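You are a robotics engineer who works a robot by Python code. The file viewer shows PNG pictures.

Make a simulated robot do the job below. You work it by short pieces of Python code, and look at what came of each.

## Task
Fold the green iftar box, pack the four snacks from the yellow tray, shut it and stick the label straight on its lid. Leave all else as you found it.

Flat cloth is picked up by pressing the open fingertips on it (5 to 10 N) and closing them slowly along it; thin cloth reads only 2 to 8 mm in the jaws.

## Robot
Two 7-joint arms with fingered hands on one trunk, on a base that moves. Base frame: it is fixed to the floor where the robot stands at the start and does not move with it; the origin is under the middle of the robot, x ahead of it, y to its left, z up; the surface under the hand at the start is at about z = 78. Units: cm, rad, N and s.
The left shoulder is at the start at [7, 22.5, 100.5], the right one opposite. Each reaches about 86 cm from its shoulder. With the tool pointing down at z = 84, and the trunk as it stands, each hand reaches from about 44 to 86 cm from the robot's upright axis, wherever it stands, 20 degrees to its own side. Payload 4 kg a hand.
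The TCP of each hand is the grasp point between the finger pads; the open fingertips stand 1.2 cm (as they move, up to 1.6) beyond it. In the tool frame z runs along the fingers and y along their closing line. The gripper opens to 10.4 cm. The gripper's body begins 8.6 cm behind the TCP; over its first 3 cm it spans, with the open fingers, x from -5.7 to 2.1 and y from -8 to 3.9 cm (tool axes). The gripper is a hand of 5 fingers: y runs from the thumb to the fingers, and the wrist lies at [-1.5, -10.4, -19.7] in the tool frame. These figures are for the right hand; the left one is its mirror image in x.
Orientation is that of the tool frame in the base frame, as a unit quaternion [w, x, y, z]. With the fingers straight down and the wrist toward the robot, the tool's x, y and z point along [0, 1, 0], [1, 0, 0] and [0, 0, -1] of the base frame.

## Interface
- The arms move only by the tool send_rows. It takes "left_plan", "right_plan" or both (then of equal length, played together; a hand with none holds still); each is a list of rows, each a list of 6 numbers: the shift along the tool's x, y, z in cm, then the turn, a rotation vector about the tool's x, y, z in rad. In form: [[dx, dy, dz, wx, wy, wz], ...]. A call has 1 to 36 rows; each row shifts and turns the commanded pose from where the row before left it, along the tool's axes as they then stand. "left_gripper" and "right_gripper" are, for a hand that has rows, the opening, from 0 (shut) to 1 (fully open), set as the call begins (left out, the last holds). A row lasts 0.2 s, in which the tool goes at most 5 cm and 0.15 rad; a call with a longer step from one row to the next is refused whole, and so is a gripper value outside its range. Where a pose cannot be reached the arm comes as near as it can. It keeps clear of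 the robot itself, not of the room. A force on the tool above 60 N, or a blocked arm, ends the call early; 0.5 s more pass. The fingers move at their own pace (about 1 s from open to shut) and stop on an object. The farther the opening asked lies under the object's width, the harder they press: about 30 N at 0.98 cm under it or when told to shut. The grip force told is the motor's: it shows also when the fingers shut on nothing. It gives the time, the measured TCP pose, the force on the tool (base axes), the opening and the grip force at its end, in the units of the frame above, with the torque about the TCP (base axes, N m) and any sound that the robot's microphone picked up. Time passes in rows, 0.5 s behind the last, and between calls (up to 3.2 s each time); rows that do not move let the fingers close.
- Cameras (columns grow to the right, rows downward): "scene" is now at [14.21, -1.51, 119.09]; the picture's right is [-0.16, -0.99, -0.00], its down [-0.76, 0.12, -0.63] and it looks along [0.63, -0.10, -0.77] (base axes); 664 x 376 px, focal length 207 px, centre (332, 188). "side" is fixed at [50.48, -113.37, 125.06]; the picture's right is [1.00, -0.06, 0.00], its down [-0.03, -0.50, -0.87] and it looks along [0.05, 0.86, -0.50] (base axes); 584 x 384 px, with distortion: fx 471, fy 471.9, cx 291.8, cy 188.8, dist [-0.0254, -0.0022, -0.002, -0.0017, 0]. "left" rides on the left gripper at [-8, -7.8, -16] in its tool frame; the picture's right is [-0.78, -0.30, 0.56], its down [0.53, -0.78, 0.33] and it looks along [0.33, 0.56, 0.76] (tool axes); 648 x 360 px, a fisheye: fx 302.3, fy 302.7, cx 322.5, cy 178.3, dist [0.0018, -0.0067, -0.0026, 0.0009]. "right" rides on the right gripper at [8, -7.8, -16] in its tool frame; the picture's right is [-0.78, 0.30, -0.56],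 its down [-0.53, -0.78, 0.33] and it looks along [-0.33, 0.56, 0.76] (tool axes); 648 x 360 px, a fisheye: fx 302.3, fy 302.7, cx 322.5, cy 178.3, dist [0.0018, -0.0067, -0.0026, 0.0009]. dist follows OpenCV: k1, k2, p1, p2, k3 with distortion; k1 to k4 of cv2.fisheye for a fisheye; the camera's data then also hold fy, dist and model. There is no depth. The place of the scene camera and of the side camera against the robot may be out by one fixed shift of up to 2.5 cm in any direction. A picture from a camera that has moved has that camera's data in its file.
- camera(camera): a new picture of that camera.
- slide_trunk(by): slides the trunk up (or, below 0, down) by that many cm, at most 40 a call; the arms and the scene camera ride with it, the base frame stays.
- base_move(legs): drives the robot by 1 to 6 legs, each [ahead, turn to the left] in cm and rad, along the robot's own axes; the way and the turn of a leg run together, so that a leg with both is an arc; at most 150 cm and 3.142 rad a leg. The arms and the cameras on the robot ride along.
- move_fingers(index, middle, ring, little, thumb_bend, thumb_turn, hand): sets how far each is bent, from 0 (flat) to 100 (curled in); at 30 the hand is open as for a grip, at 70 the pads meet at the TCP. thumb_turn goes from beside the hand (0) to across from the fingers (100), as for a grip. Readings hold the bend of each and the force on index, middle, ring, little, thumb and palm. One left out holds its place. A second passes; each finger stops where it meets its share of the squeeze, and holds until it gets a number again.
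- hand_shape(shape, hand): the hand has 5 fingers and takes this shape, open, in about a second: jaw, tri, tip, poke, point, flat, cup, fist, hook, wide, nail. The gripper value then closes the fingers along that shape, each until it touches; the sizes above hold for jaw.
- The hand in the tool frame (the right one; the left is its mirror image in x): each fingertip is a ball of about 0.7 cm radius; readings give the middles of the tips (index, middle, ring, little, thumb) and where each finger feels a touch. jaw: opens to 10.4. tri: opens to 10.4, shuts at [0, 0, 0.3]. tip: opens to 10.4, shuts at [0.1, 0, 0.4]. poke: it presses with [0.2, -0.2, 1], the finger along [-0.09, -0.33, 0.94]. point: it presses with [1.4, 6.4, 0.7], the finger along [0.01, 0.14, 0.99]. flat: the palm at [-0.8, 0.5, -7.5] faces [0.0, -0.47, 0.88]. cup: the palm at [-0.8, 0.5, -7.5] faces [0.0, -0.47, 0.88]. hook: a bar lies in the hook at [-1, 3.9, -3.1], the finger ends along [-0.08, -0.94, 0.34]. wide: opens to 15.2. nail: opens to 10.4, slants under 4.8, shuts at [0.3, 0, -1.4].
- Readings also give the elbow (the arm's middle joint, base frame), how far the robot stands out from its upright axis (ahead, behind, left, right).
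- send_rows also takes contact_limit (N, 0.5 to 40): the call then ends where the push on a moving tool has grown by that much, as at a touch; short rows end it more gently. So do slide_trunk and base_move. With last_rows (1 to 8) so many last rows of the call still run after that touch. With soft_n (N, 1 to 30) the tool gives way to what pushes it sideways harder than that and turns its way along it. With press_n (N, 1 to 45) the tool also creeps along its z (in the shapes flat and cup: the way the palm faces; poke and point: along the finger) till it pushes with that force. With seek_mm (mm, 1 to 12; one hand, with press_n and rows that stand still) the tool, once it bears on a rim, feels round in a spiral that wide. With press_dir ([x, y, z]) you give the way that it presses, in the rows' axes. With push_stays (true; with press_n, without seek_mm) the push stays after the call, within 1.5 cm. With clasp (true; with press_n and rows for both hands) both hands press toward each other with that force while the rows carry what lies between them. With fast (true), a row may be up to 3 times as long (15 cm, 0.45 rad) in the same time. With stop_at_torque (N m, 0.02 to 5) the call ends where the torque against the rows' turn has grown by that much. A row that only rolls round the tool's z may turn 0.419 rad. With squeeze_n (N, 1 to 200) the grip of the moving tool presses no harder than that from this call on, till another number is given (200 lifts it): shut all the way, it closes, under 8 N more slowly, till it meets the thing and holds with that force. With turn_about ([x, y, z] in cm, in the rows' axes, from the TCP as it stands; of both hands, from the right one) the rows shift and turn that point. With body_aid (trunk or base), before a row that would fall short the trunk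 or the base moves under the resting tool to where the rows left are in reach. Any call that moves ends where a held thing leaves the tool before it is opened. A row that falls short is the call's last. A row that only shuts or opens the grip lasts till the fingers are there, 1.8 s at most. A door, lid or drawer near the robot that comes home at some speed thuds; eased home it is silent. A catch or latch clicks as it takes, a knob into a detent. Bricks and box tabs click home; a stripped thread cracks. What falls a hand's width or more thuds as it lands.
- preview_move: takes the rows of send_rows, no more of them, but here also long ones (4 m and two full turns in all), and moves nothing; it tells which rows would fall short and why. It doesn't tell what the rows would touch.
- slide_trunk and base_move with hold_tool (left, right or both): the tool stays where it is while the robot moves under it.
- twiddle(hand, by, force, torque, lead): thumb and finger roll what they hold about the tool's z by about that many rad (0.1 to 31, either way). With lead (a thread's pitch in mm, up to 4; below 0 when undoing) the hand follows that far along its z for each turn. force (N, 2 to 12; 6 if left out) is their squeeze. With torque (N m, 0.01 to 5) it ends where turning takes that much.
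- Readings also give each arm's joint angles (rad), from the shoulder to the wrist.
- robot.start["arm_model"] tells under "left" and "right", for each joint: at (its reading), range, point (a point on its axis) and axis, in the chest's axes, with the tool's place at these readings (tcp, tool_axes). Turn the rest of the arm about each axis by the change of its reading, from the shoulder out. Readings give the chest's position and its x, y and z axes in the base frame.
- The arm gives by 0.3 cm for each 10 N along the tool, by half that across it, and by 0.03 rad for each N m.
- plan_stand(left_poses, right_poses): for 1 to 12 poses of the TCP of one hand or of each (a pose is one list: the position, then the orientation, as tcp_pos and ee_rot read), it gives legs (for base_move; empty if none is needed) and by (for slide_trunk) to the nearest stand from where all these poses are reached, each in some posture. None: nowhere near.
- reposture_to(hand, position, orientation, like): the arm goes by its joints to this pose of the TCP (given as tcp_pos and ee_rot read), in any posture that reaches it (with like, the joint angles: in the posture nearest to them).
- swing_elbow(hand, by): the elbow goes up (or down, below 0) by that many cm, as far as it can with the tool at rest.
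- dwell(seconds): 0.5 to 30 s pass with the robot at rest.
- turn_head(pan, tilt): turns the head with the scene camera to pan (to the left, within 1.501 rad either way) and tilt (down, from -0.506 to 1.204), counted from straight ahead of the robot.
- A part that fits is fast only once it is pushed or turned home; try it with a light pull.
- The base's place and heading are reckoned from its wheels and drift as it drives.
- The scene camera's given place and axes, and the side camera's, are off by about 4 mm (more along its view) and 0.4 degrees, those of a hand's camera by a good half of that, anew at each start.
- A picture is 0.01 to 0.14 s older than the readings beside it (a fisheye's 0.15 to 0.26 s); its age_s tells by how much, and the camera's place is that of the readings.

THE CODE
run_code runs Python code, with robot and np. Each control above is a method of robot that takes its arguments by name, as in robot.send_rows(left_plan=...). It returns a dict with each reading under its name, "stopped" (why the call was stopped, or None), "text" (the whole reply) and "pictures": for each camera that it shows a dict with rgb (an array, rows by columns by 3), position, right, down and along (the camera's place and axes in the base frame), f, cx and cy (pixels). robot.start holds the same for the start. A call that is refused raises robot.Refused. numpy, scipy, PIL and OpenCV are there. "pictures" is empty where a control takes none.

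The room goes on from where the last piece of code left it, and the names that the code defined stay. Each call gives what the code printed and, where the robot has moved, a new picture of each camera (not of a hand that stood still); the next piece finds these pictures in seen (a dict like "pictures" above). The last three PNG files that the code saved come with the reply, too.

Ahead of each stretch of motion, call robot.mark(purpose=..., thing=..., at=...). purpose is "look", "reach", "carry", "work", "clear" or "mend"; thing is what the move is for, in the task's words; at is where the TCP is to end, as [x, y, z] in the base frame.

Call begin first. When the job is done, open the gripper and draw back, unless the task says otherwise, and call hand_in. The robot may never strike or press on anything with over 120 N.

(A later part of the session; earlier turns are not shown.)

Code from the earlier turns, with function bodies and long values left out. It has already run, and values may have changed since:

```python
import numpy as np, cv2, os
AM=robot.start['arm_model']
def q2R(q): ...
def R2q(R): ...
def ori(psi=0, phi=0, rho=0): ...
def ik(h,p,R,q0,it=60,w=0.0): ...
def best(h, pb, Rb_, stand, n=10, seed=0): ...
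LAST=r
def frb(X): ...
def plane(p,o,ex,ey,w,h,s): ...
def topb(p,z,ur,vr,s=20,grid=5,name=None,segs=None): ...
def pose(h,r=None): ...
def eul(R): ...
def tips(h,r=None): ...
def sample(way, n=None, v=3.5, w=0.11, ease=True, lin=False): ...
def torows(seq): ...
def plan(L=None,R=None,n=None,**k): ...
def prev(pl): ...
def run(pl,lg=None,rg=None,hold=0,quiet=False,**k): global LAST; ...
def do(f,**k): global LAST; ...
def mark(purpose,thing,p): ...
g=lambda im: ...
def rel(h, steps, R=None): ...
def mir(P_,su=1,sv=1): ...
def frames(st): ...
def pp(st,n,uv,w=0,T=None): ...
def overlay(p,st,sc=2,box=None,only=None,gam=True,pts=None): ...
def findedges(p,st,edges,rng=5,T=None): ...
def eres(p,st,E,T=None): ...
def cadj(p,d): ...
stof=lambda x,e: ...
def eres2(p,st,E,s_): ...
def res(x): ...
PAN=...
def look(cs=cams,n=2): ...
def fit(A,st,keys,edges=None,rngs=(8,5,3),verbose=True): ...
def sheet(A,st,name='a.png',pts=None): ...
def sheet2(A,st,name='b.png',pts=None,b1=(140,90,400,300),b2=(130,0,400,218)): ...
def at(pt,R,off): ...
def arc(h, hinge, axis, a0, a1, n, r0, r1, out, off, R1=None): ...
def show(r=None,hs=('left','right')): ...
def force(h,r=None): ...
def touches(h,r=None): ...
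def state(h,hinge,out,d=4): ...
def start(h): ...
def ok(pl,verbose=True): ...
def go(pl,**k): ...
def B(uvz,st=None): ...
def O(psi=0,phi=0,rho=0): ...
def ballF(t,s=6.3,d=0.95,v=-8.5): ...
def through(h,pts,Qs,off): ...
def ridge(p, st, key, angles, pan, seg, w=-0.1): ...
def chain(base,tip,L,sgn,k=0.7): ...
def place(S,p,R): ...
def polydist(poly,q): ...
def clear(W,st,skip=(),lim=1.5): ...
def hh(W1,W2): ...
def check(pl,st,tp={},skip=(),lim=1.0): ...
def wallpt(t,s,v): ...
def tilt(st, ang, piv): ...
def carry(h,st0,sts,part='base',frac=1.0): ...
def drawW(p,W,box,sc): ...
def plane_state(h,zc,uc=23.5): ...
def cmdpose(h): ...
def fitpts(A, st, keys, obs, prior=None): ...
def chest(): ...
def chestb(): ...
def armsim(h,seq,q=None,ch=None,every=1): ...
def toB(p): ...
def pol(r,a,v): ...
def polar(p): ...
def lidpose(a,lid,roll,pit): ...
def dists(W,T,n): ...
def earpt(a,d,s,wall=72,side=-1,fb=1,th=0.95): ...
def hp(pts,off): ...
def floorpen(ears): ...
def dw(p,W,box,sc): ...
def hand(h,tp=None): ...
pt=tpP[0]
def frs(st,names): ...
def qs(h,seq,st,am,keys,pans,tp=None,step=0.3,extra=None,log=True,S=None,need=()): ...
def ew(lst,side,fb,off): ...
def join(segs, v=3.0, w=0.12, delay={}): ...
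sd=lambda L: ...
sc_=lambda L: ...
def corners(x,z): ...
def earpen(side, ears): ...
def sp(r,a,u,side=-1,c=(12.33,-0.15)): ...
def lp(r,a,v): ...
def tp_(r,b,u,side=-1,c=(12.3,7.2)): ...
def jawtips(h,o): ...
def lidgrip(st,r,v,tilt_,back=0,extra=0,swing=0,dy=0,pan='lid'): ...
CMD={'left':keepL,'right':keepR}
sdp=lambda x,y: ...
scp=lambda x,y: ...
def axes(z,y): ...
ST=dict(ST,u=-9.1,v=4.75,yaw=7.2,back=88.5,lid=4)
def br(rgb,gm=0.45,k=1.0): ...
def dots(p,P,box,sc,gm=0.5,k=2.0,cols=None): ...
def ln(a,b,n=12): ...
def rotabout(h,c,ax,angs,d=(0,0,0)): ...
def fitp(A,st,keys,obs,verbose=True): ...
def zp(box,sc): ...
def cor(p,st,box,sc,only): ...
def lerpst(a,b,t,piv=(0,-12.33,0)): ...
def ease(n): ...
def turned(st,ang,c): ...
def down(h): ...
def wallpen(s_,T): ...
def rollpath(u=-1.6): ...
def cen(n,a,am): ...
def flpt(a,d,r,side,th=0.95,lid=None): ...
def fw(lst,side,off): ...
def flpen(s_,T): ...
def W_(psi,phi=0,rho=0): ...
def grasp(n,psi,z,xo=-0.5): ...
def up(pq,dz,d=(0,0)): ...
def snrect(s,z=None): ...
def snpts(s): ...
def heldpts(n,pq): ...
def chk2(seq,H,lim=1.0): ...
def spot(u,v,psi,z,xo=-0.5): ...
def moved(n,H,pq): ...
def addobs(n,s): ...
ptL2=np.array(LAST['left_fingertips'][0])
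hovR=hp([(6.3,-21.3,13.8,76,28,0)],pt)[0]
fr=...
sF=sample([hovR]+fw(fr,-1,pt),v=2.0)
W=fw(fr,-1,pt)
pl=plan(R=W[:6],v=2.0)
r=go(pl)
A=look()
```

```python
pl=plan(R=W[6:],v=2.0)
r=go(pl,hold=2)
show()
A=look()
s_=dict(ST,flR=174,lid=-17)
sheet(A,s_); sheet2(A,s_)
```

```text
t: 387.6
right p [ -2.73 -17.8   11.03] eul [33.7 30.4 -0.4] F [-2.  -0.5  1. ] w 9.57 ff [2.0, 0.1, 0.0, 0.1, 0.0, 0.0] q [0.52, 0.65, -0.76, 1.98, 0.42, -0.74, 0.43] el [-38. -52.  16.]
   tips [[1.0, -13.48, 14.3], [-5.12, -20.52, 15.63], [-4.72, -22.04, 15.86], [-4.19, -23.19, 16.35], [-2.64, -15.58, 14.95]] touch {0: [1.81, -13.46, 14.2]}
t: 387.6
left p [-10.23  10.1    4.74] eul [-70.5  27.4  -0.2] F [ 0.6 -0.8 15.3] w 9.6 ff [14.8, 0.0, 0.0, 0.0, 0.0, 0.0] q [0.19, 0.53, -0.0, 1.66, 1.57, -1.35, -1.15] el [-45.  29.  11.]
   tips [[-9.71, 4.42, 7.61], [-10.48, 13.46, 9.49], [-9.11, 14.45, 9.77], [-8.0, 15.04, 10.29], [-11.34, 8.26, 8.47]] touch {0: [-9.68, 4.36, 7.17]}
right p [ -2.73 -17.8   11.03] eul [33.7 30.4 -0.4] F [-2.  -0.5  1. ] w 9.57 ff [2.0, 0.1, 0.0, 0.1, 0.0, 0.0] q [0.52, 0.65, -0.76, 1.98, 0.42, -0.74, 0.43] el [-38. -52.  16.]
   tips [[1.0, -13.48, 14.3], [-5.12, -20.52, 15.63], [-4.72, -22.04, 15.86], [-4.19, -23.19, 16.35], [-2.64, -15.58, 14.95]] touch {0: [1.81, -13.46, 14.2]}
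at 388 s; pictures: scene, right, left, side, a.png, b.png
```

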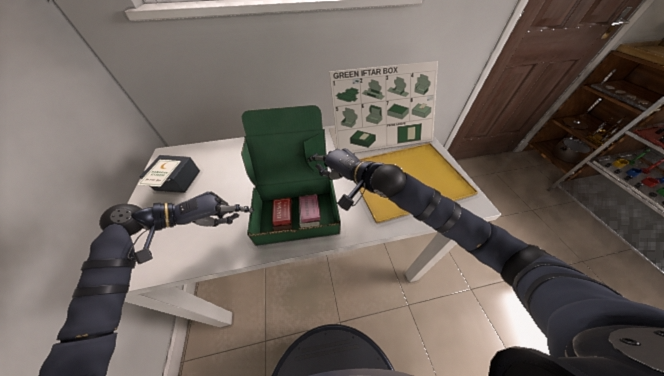

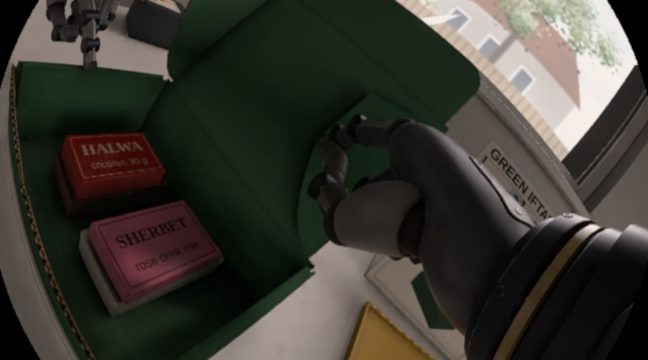

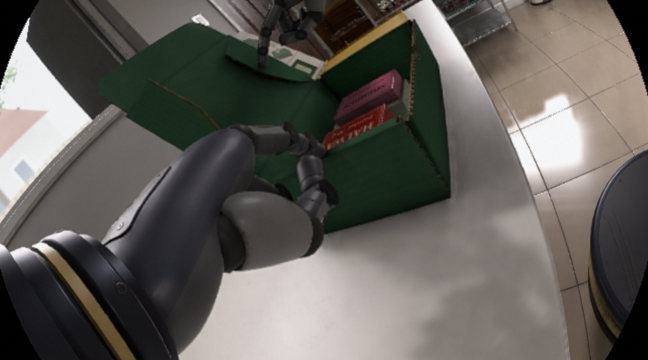

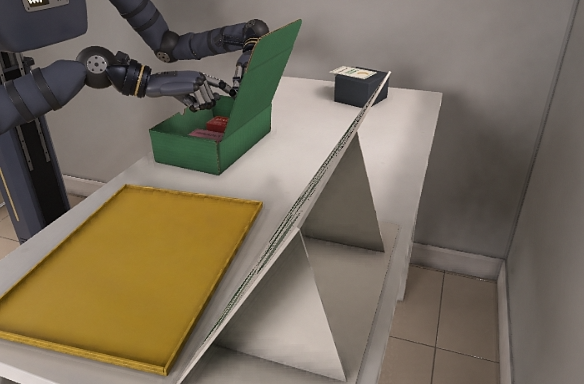

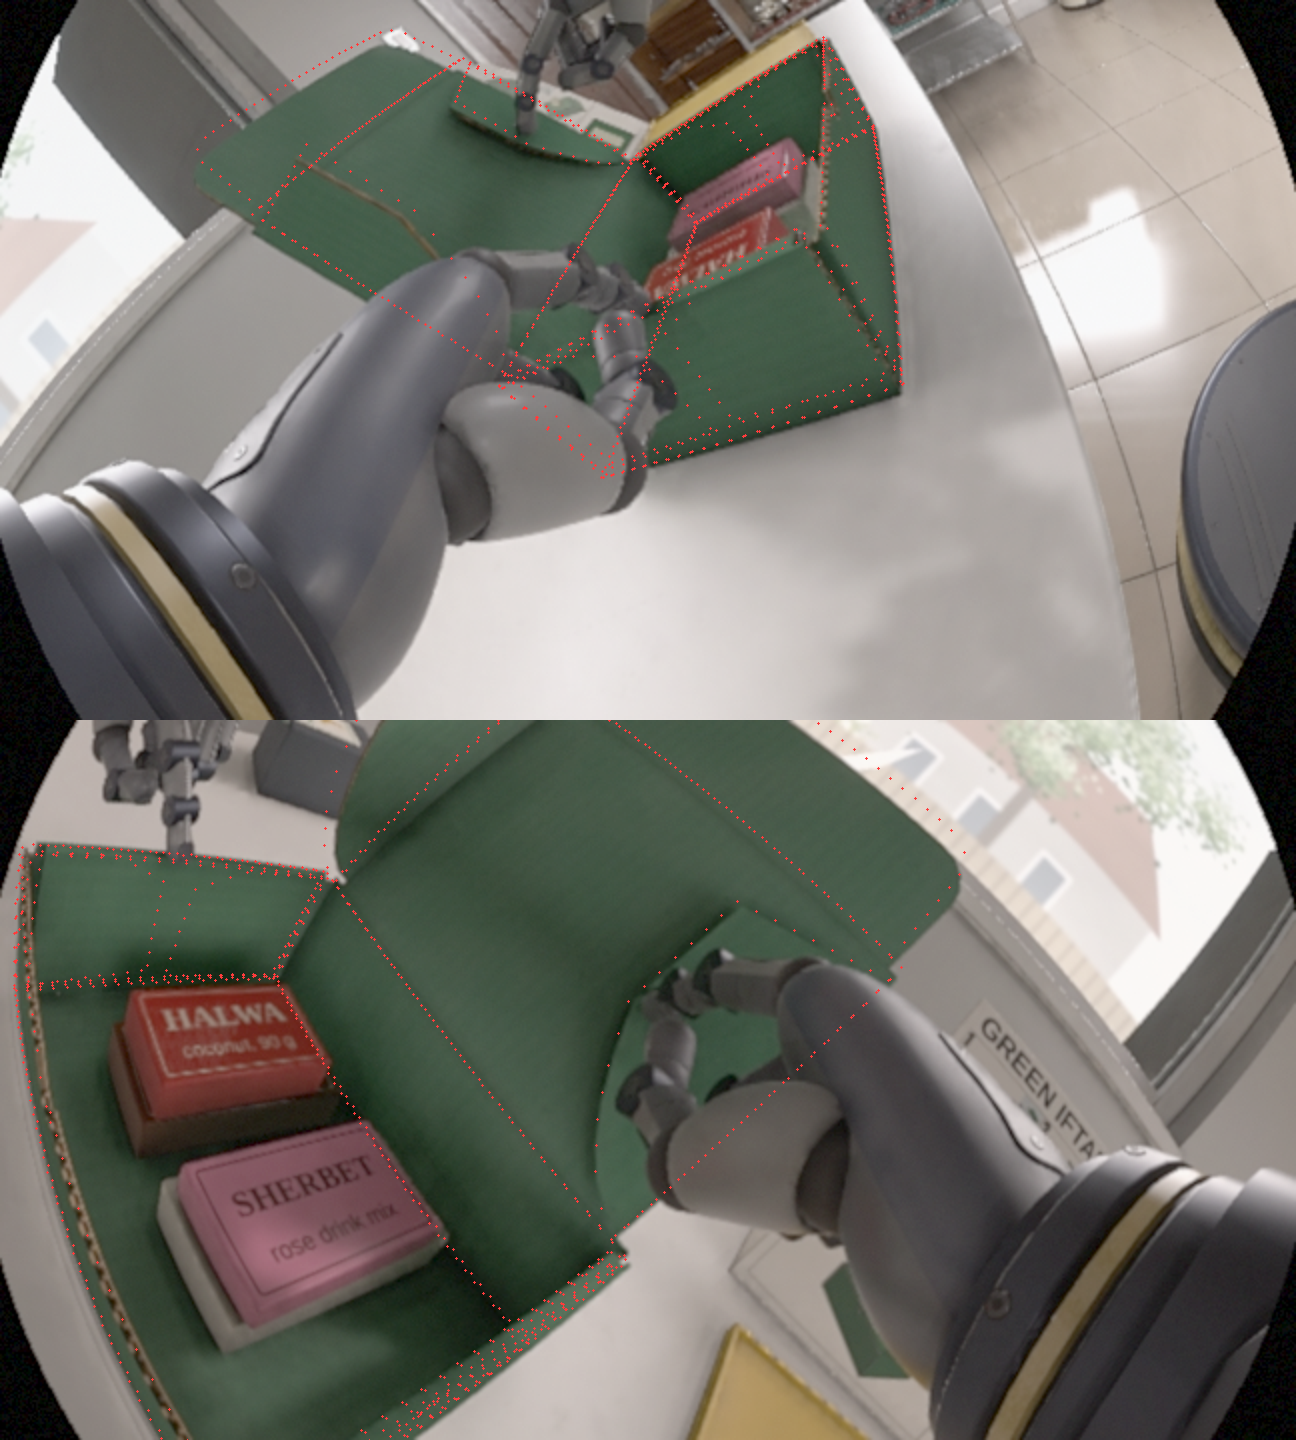

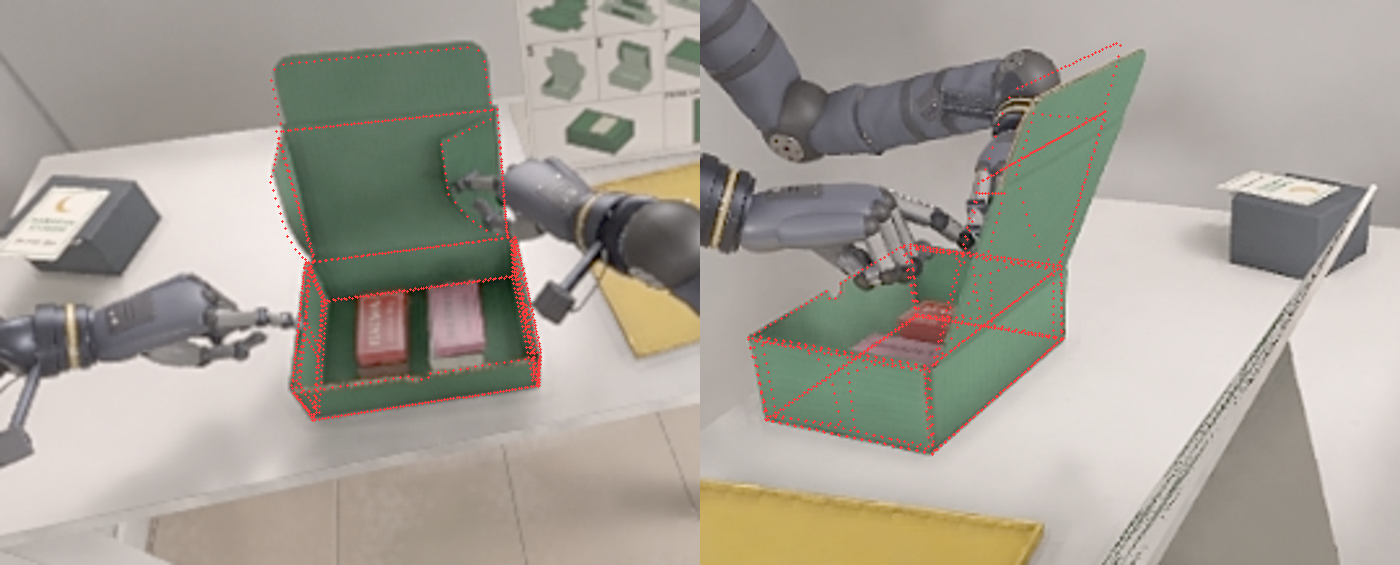

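```python
s_=dict(ST,flR=170,lid=-22)
sheet(A,s_); sheet2(A,s_)
```

```text
at 388 s; pictures: a.png, b.png
```

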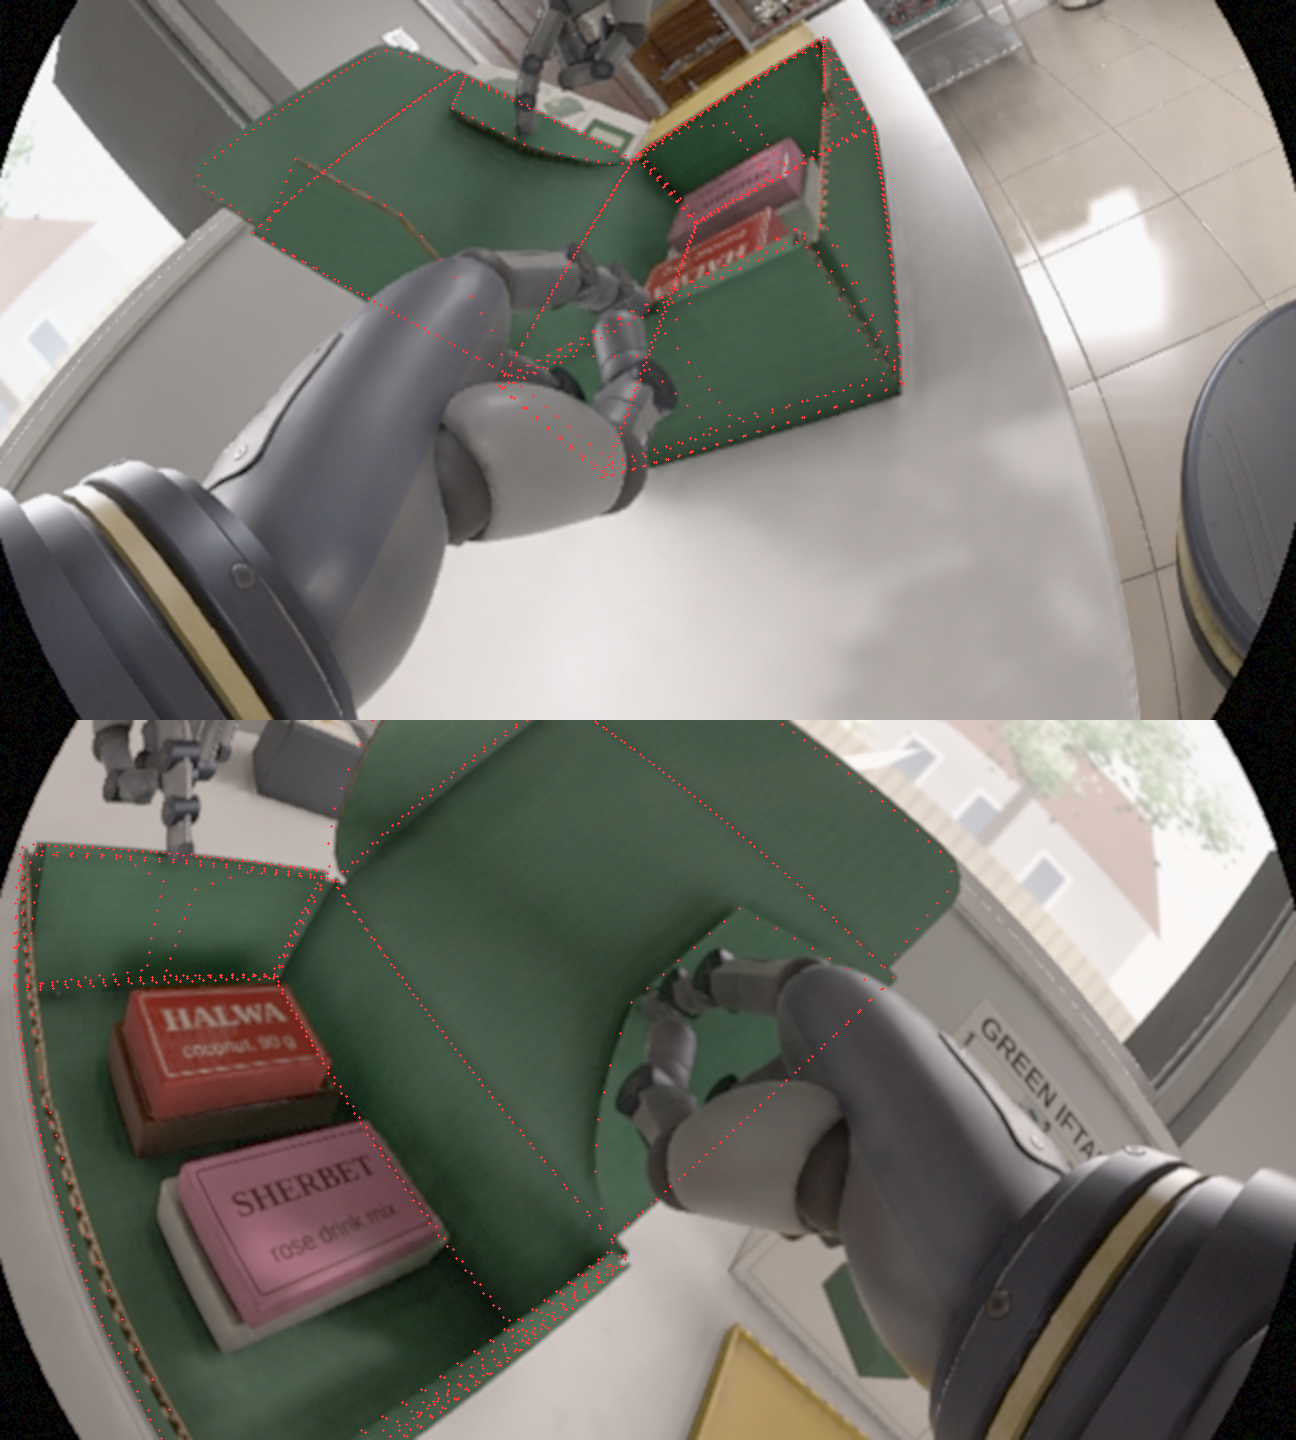

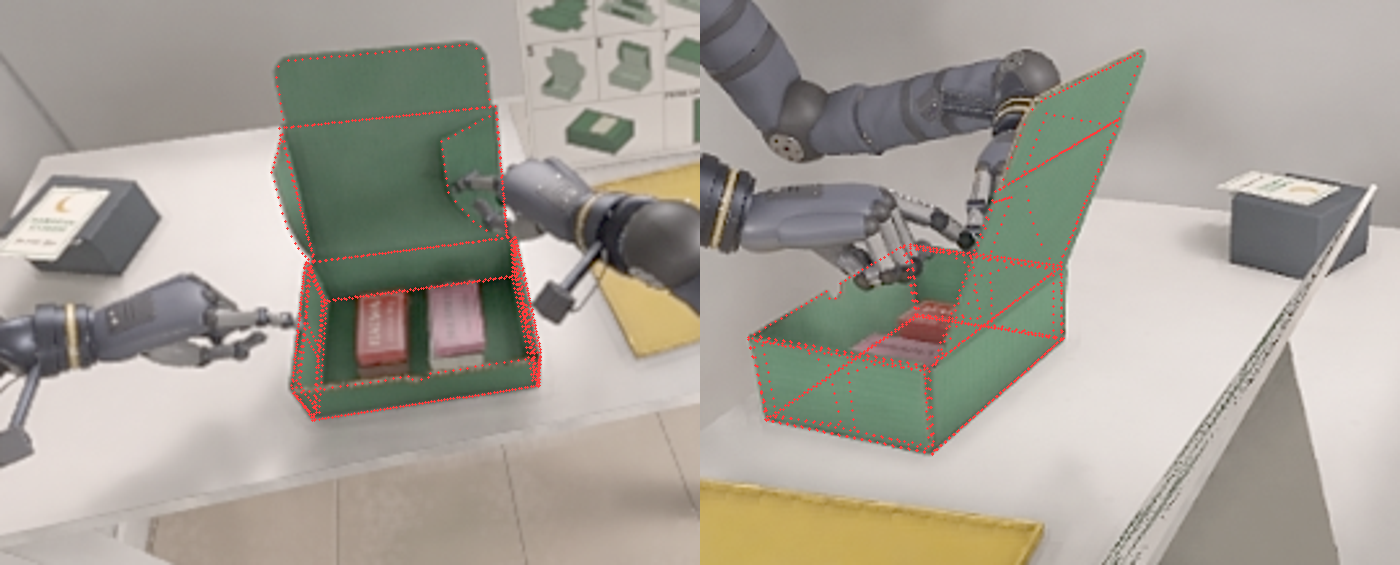

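```python
p,R=start('right')
d=O()@np.zeros(3)
n=np.array([np.cos(np.radians(25)),0.1,-np.sin(np.radians(25))])
pl={'right':[(p,R),(p+0.5*n,R),(p+1.0*n,R)]}
r=go(pl,hold=2)
A=look()
s_=dict(ST,flR=173,lid=-28)
sheet(A,s_); sheet2(A,s_)
```

```text
t: 388.7
right p [ -1.93 -17.79  10.72] eul [33.9 30.6 -0.3] F [-2.8  0.   3.5] w 9.57 ff [4.1, 0.1, 0.1, 0.0, 0.0, 0.0] q [0.53, 0.63, -0.77, 1.94, 0.43, -0.71, 0.42] el [-37. -52.  16.]
   tips [[1.78, -13.68, 13.88], [-4.31, -20.53, 15.31], [-3.91, -22.05, 15.54], [-3.37, -23.21, 16.02], [-1.85, -15.59, 14.65]] touch {0: [2.73, -13.43, 13.8]}
at 389 s; pictures: scene, right, left, side, a.png, b.png
```

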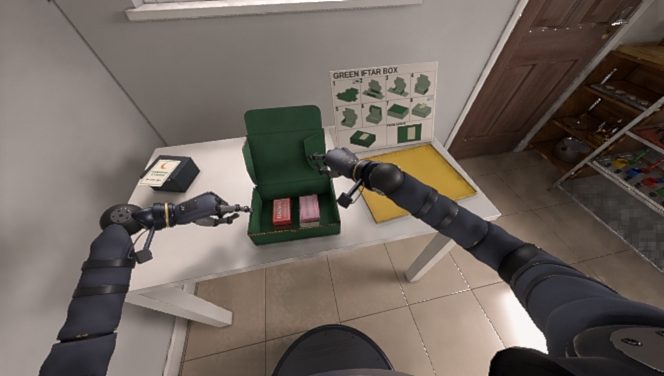

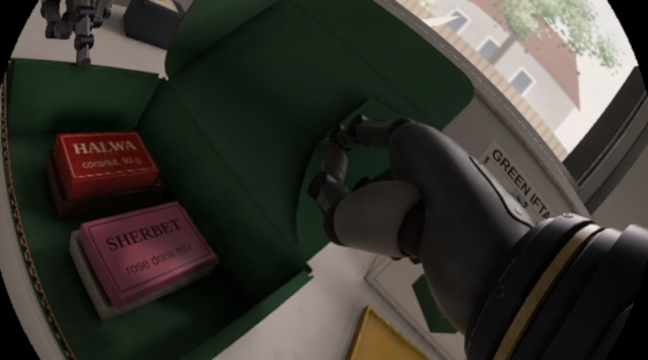

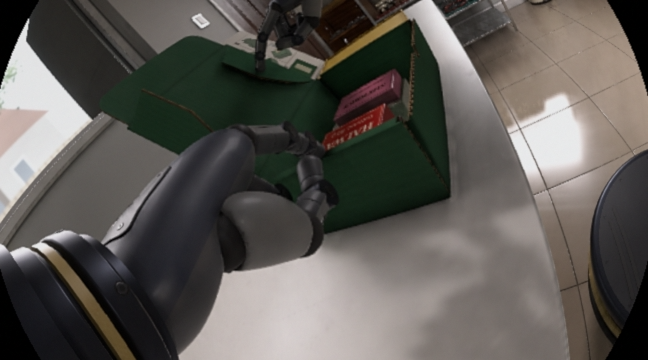

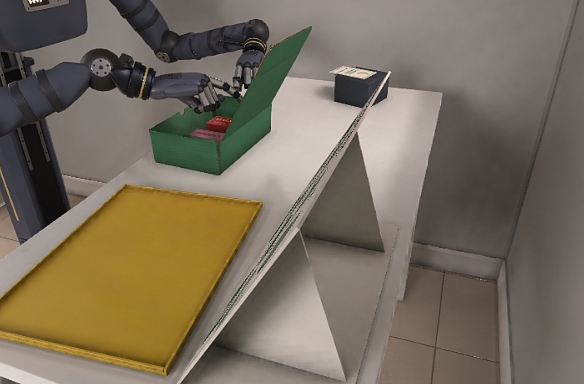

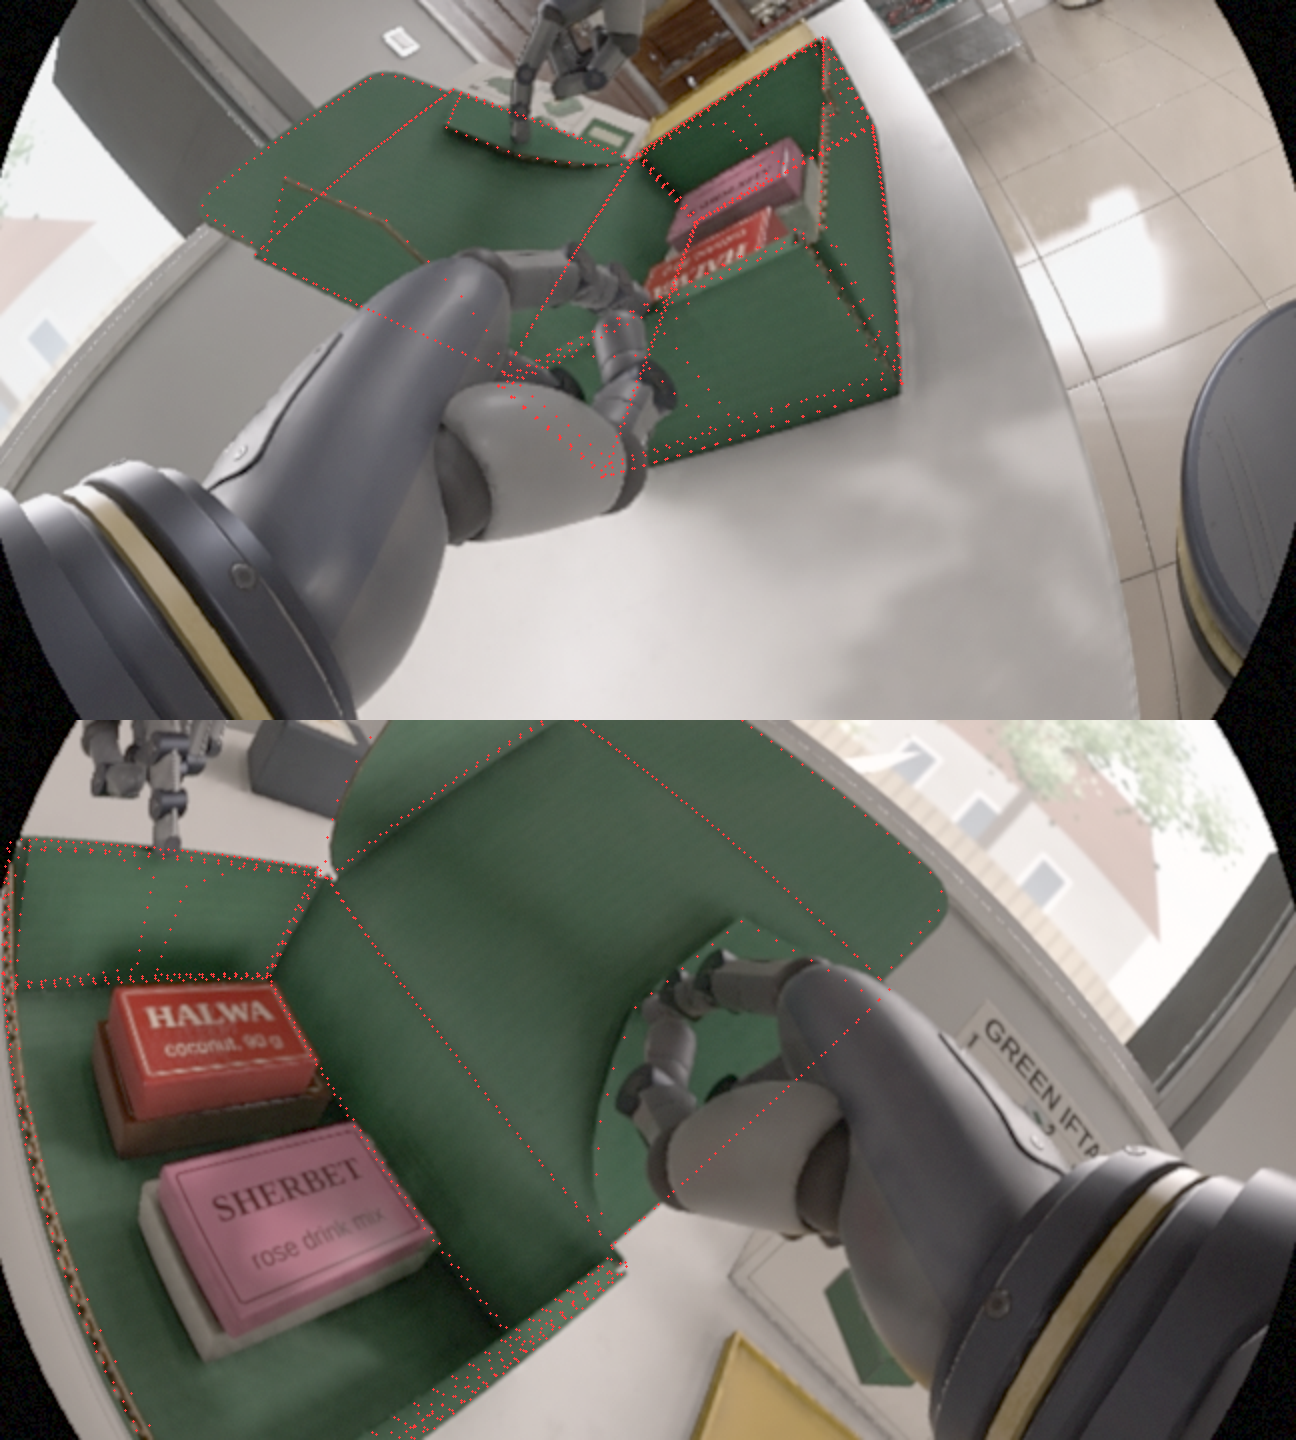

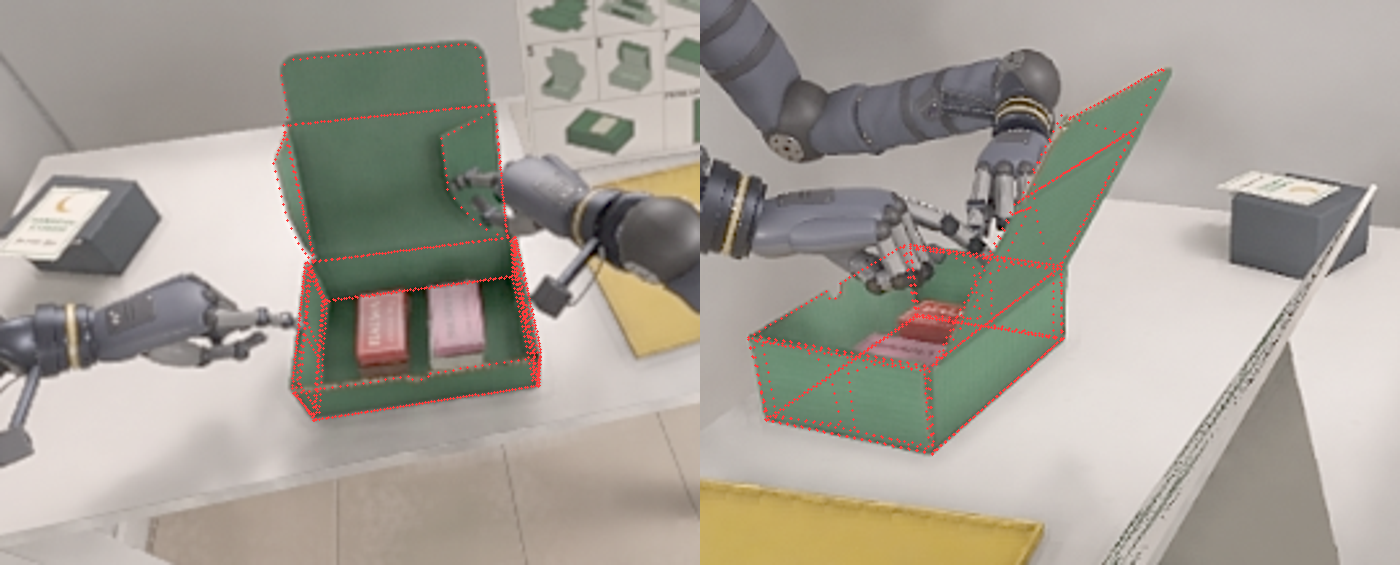

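```python
cl=cmdpose('left'); print(toB(cl[0]),eul(cl[1]),toB(cl[0]+cl[1]@ptL2), toB(pose('left')[0]))
print(toB(tips('left')[0]),force('left'))
print(jawtips('right',0.0),jawtips('right',0.5))
```

```text
[-1.5225513  17.5994696   3.94731855] [-7.04185899e+01  2.72108681e+01 -1.56894575e-02] [-0.95319551 11.89536371  6.79215775] [-1.5968703  17.62058619  4.73      ]
[-1.0321266  11.92913182  7.57915982] [ 0.5925324  -1.17991752 14.43      ]
[[ 0.6  0.7  0.4]
 [-1.1  0.7  0.4]
 [-2.7  0.8  0. ]
 [-4.2  1.  -1.2]
 [ 0.  -0.8  0.3]] [[ 0.6   3.3   0.35]
 [-1.1   3.3   0.4 ]
 [-2.75  3.4   0.  ]
 [-4.25  3.35 -1.55]
 [ 0.   -3.4   0.25]]
at 389 s; pictures: scene, side
```

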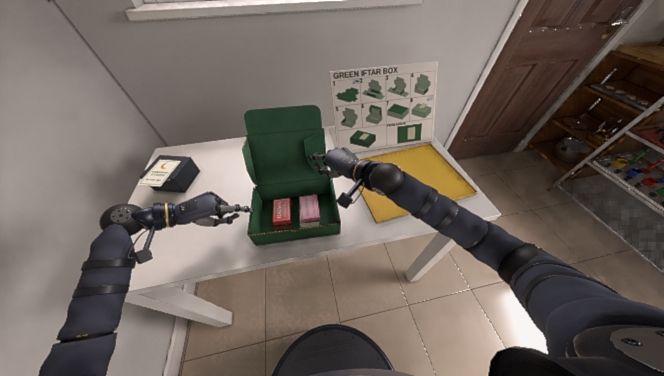

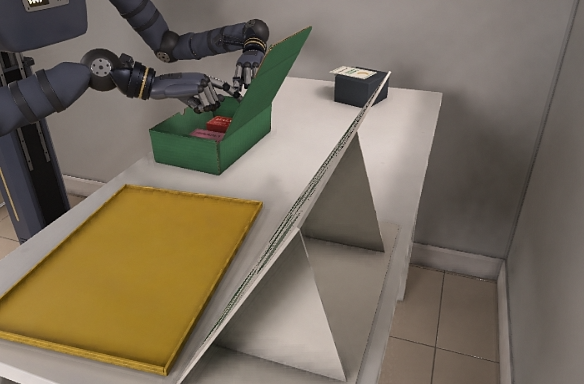

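```python
def tkp(lid,t,s,v,w=-0.11,st=None):
    return pp(dict(st or ST,lid=lid,tuck=t),'tuck',(30.63+s,v),w=w)[0]
VR=3.0
pin=np.array([0,0,0.35])
def pinch(lid,t,s,phi,v=VR): 
    R=O(0,phi,0); return (at(tkp(lid,t,s,v),R,pin),R)
L0=-17
ret=[(150,5.1,7.2,1.0,-22,(40,30,0)),(118,5.2,7.2,1.0,-19,(48,30,0)),(82,5.6,7.8,1.7,-17,(50,28,0))]
Wr=fw(ret,-1,pt)
hovT=pinch(L0,0,9.5,3)
hovT=(hovT[0]+np.array([-0.6,0,0]),hovT[1])
mid=hp([(5.0,-13.5,24,36,20,0)],pt)
way=[start('right')]+Wr+mid+[(B((9.5,-5,29.5)),O(16,10,0)),hovT]
s1=sample(way,v=3.2)
print(len(s1))
q=armsim('right',s1,every=3)
fold=[pinch(L0,0,4.9,3),pinch(L0,20,4.9,14),pinch(L0,45,4.9,34),pinch(L0,75,4.9,54)]
s2=sample([hovT]+fold,v=2)
q=armsim('right',s2,q=q,every=3)
ft=np.array([-0.25,0.7,0.4])
def carryT(lid,t,s,phi,v=VR-0.25):
    R=O(0,phi,0); return (at(tkp(lid,t,s,v,w=-0.92),R,ft),R)
cl_=[(L0,75,4.9,54),(0,88,4.55,54),(20,96,4.25,53),(45,99,3.9,50),(66,99,3.6,48),(74,97,3.5,48)]
s3=sample([carryT(*c) for c in cl_],v=2)
q=armsim('right',s3,q=q,every=3)
print(np.array(AM['right']['range']).round(2).tolist())
for c in cl_: print(c,toB(tkp(c[0],c[1],c[2],VR,w=-0.92)).round(2),'tip',toB(tkp(c[0],c[1],6.37,0,w=-0.22)).round(2))
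print('front top inner',toB(pp(ST,'front',(-15.236,3),w=0)[0]))
```

```text
19
0 [0.53, 0.63, -0.77, 1.94, 0.43, -0.72, 0.42] err 0.0 sw 39.5 el [-37. -52.  16.] wr [-17. -30.  22.]
3 [0.64, 0.91, -0.9, 2.0, 0.9, -0.5, 0.16] err 0.0 sw 38.1 el [-39. -58.  22.] wr [-17. -36.  24.]
6 [0.8, 1.09, -0.98, 2.06, 1.11, -0.54, 0.14] err 0.0 sw 36.4 el [-40. -62.  28.] wr [-18. -40.  29.]
9 [1.02, 0.95, -0.89, 2.21, 0.92, -1.11, 0.61] err 0.0 sw 32.4 el [-35. -59.  29.] wr [-20. -34.  39.]
12 [1.27, 0.53, -0.99, 1.93, 0.8, -1.48, 0.81] err 0.0 sw 39.8 el [-24. -49.  31.] wr [-15. -23.  45.]
15 [1.43, 0.21, -1.06, 1.53, 0.73, -1.6, 0.91] err 0.0 sw 48.9 el [-20. -39.  35.] wr [ -9. -13.  49.]
18 [1.53, -0.04, -1.09, 1.11, 0.7, -1.61, 0.95] err 0.0 sw 56.5 el [-20. -30.  38.] wr [-5. -6. 50.]
0 [1.53, -0.04, -1.09, 1.11, 0.7, -1.61, 0.95] err 0.0 sw 56.5 el [-20. -30.  38.] wr [-5. -6. 50.]
3 [1.45, -0.0, -1.13, 1.2, 0.66, -1.59, 1.01] err 0.0 sw 55.0 el [-20. -32.  35.] wr [-5. -6. 46.]
6 [1.38, 0.11, -1.26, 1.59, 0.37, -1.6, 1.25] err 0.0 sw 47.8 el [-20. -35.  33.] wr [-14.  -6.  41.]
9 [1.32, 0.16, -1.45, 1.78, -0.01, -1.62, 1.45] err 0.0 sw 43.3 el [-21. -37.  31.] wr [-19.  -6.  34.]
12 [1.27, 0.17, -1.61, 1.82, -0.32, -1.67, 1.58] err 0.0 sw 42.5 el [-21. -37.  29.] wr [-22.  -6.  28.]
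0 [1.27, 0.17, -1.61, 1.82, -0.32, -1.67, 1.58] err 0.0 sw 42.5 el [-21. -37.  29.] wr [-22.  -6.  28.]
3 [1.24, 0.16, -1.65, 1.92, -0.37, -1.78, 1.57] err 0.0 sw 40.0 el [-22. -37.  28.] wr [-26.  -6.  27.]
6 [1.18, 0.13, -1.72, 2.02, -0.44, -1.93, 1.57] err 0.0 sw 37.6 el [-22. -36.  26.] wr [-31.  -6.  25.]
9 [1.04, 0.1, -1.78, 2.05, -0.55, -2.01, 1.55] err 0.0 sw 36.6 el [-24. -35.  22.] wr [-36.  -6.  22.]
12 [0.92, 0.1, -1.83, 2.01, -0.64, -2.01, 1.58] err 0.0 sw 37.6 el [-27. -35.  18.] wr [-38.  -6.  17.]
15 [0.86, 0.1, -1.89, 1.94, -0.68, -1.98, 1.65] err 0.0 sw 39.5 el [-28. -35.  17.] wr [-39.  -6.  14.]
[[-1.15, 2.97], [-0.4, 2.57], [-2.57, 2.57], [0.03, 2.51], [-2.86, 2.86], [-2.01, 2.01], [-3.0, 3.0]]
(-17, 75, 4.9, 54) [ 9.61  3.   25.1 ] tip [ 8.    0.   25.34]
(0, 88, 4.55, 54) [ 4.27  3.   23.65] tip [ 2.41 -0.   23.08]
(20, 96, 4.25, 53) [-0.75  3.   20.79] tip [-2.4   0.   19.29]
(45, 99, 3.9, 50) [-5.31  3.   15.83] tip [-6.28  0.   13.45]
(66, 99, 3.6, 48) [-7.44  3.   10.69] tip [-7.58  0.    7.84]
(74, 97, 3.5, 48) [-7.88  3.    8.63] tip [-7.74  0.    5.68]
front top inner [-8.49139466  3.          7.11044515]
at 389 s; pictures: none, as the robot has not moved
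```

```python
def pv(way,h='right',v=3.5,w=0.15):
    s=sample(way,n=min(36,max(len(way),len(sample(way,v=v,w=w))-1)),ease=False)
    t=robot.preview_move(**{h+'_plan':torows(s)})['text']; print(len(s)-1,t[:700]); return t
pre=[start('right')]+Wr+mid+[(B((9.5,-5,29.5)),O(16,10,0)),hovT]+fold
t=pv(pre+[carryT(*c) for c in cl_[1:]])
```

```text
35 every row is in reach
right fingertips at the last pose, as now bent (base frame): [[36.1, -8.6, 91.4], [27.1, -6.8, 90.0], [25.9, -7.9, 90.1], [25.1, -8.8, 90.4], [32.6, -6.4, 90.8]]
at 389 s; pictures: scene, side
```

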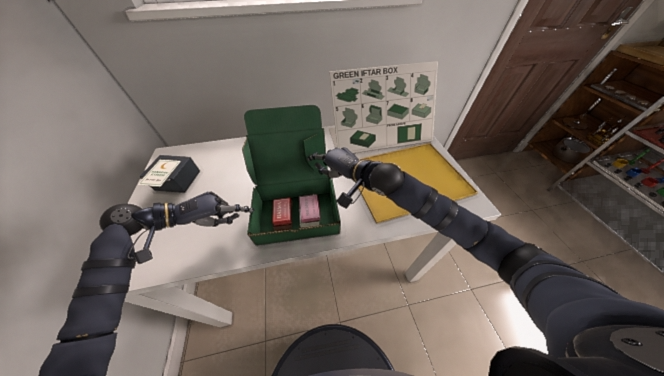

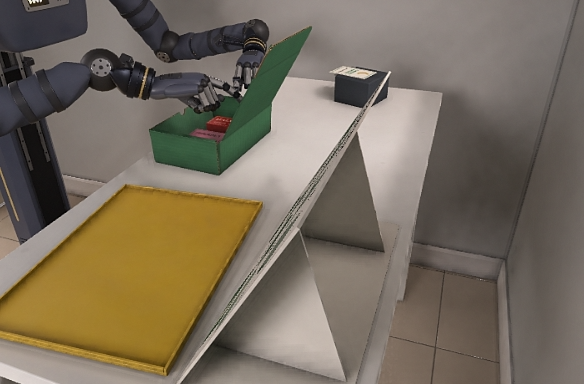

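```python
VR=2.0
hovT=pinch(L0,0,9.5,3,v=VR); hovT=(hovT[0]+np.array([-0.6,0,0]),hovT[1])
CMD['left']=cl
RL=cl[1]
def Lw(u,v,z): return (at(B((u,v,z)),RL,ptL2),RL)
wl=[Lw(-1.0,11.95,8.7),Lw(-4,12.0,9.2),Lw(-6.7,12.0,8.7),Lw(-6.75,12.0,7.8),Lw(-6.75,12.0,6.8)]
wr=Wr+hp([(4.6,-13.8,23,38,21,0)],pt)+[(B((8.0,-7,29.5)),O(18,10,0)),hovT]
pl=join({'right':wr,'left':wl},v={'right':3.2,'left':1.2},delay={'left':5})
print(len(pl['right']))
s_=dict(ST,lid=L0,flR=88)
check(pl,s_,lim=1.2)
ok(pl)
```

```text
18
1 {'r': {'lid': (0.9, 'index'), 'flR': (-0.9, 'middle')}, 'l': {'eFL': (0.1, 'index'), 'outL': (-0.8, 'index'), 'topL': (-0.8, 'index'), 'inL': (-0.5, 'index')}} 
2 {'r': {'flR': (0.2, 'middle')}, 'l': {'eFL': (0.1, 'index'), 'outL': (-0.8, 'index'), 'topL': (-0.8, 'index'), 'inL': (-0.5, 'index')}} 
3 {'r': {'flR': (-0.5, 'index')}, 'l': {'eFL': (0.1, 'index'), 'outL': (-0.8, 'index'), 'topL': (-0.8, 'index'), 'inL': (-0.5, 'index')}} 
4 {'r': {'flR': (0.1, 'index')}, 'l': {'eFL': (0.1, 'index'), 'outL': (-0.8, 'index'), 'topL': (-0.8, 'index'), 'inL': (-0.5, 'index')}} 
5 {'l': {'eFL': (0.1, 'index'), 'outL': (-0.8, 'index'), 'topL': (-0.8, 'index'), 'inL': (-0.5, 'index')}} 
6 {'l': {'eFL': (0.9, 'index'), 'outL': (-0.2, 'index'), 'topL': (-0.4, 'index'), 'inL': (-0.2, 'index')}} 
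7 {'l': {'outL': (0.6, 'index'), 'topL': (0.5, 'index'), 'inL': (0.6, 'index')}} 
8 {'l': {'outL': (0.9, 'index'), 'topL': (0.9, 'index'), 'inL': (0.9, 'index')}} 
9 {'l': {'outL': (1.1, 'index'), 'topL': (1.1, 'index'), 'inL': (1.1, 'index')}} 
10 {'l': {'topL': (1.2, 'index')}} 
11 {'l': {'outL': (1.1, 'index'), 'topL': (1.1, 'index'), 'inL': (1.2, 'index')}} 
12 {'l': {'eFL': (1.2, 'index'), 'outL': (0.9, 'index'), 'topL': (0.9, 'index'), 'inL': (0.9, 'index')}} 
13 {'l': {'eFL': (0.7, 'index'), 'outL': (0.4, 'index'), 'topL': (0.4, 'index'), 'inL': (0.5, 'index')}} 
14 {'l': {'front': (1.1, 'index'), 'eFL': (-0.3, 'index'), 'outL': (-0.4, 'index'), 'topL': (-0.5, 'index'), 'inL': (-0.3, 'index')}} 
15 {'l': {'front': (0.9, 'index'), 'eFL': (-0.8, 'index'), 'outL': (-0.7, 'index'), 'topL': (-0.7, 'index'), 'inL': (-0.4, 'index')}} 
16 {'l': {'front': (0.9, 'index'), 'eFL': (-0.8, 'index'), 'outL': (-0.7, 'index'), 'topL': (-0.7, 'index'), 'inL': (-0.4, 'index')}} 
17 {'l': {'front': (0.9, 'index'), 'eFL': (-0.8, 'index'), 'outL': (-0.7, 'index'), 'topL': (-0.7, 'index'), 'inL': (-0.4, 'index')}}
at 389 s; pictures: scene, side
```

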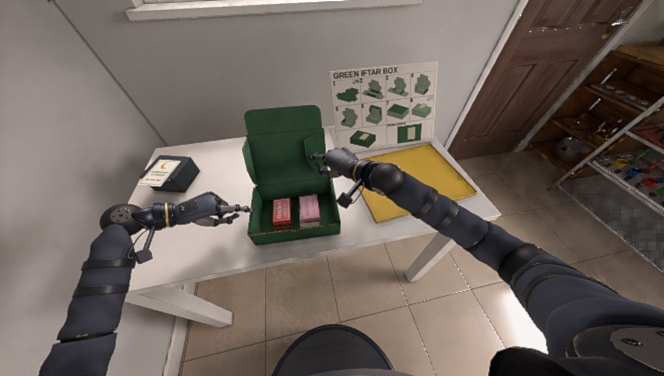

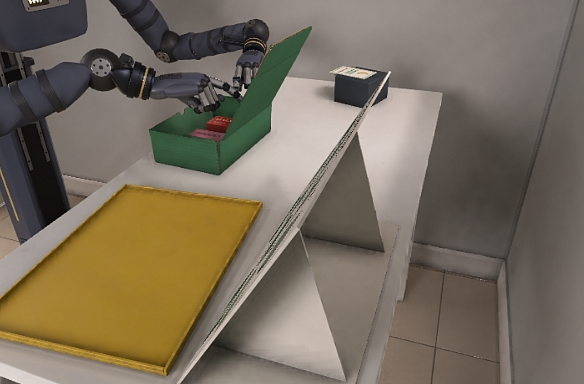

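```python
wl=[Lw(-1.0,11.92,8.7),Lw(-4,11.95,9.2),Lw(-6.65,11.95,8.7),Lw(-6.7,11.95,7.8),Lw(-6.7,11.95,6.8)]
pl=join({'right':wr,'left':wl},v={'right':2.7,'left':1.1},delay={'left':7})
mark('reach','tuck flap of the green iftar box',hovT[0])
r=go(pl)
c=dict(CMD); do('hand_shape',shape='jaw',hand='right'); CMD.update(c)
show()
A=look()
s_=dict(ST,lid=L0,flR=88)
sheet(A,s_); sheet2(A,s_)
```

```text
t: 393.9
right p [ 7.18 -5.35 30.89] eul [-0.3  3.4 -0.5] F [-0.2  1.  -0.1] w 0.0 ff [0.0, 0.1, 0.0, 0.1, 0.0, 0.0] q [1.52, -0.02, -1.08, 1.13, 0.69, -1.61, 0.93] el [-19. -31.  38.]
   tips [[13.43, -3.98, 31.27], [6.15, -6.27, 36.58], [5.79, -7.75, 37.02], [5.82, -9.01, 37.54], [10.15, -3.58, 33.78]] touch {}
left p [-15.87  10.41   4.56] eul [-70.4  26.6  -0.2] F [ 0.6  0.1 10.1] w 0.01 ff [10.2, 0.0, 0.0, 0.0, 0.1, 0.1] q [-0.01, 0.57, 0.08, 1.86, 1.59, -1.33, -1.12] el [-51.  30.  11.]
   tips [[-15.32, 4.41, 7.71], [-16.11, 13.71, 9.36], [-14.75, 14.7, 9.64], [-13.63, 15.28, 10.17], [-16.98, 8.53, 8.27]] touch {0: [-15.17, 4.32, 7.19]}
t: 394.8
left p [-15.92  10.25   4.64] eul [-70.4  26.9  -0.1] F [ 1.4 -1.6 12.3] w 0.01 ff [12.4, 0.1, 0.0, 0.0, 0.0, 0.0] q [-0.01, 0.57, 0.09, 1.86, 1.59, -1.33, -1.12] el [-51.  30.  11.]
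   tips [[-15.37, 4.45, 7.66], [-16.16, 13.57, 9.42], [-14.8, 14.55, 9.71], [-13.68, 15.14, 10.23], [-17.03, 8.38, 8.35]] touch {0: [-15.3, 4.44, 7.21]}
right p [ 7.17 -5.37 30.91] eul [-0.3  3.3 -0.3] F [0.9 0.1 0. ] w 9.83 ff [0.0, 0.1, 0.0, 0.0, 0.0, 0.1] q [1.52, -0.02, -1.08, 1.13, 0.69, -1.61, 0.93] el [-19. -31.  38.]
   tips [[13.08, -4.84, 30.95], [12.67, -6.5, 30.69], [12.21, -8.08, 31.01], [11.86, -9.65, 32.69], [1.56, -5.29, 30.22]] touch {}
at 395 s; pictures: scene, right, left, side, a.png, b.png
```

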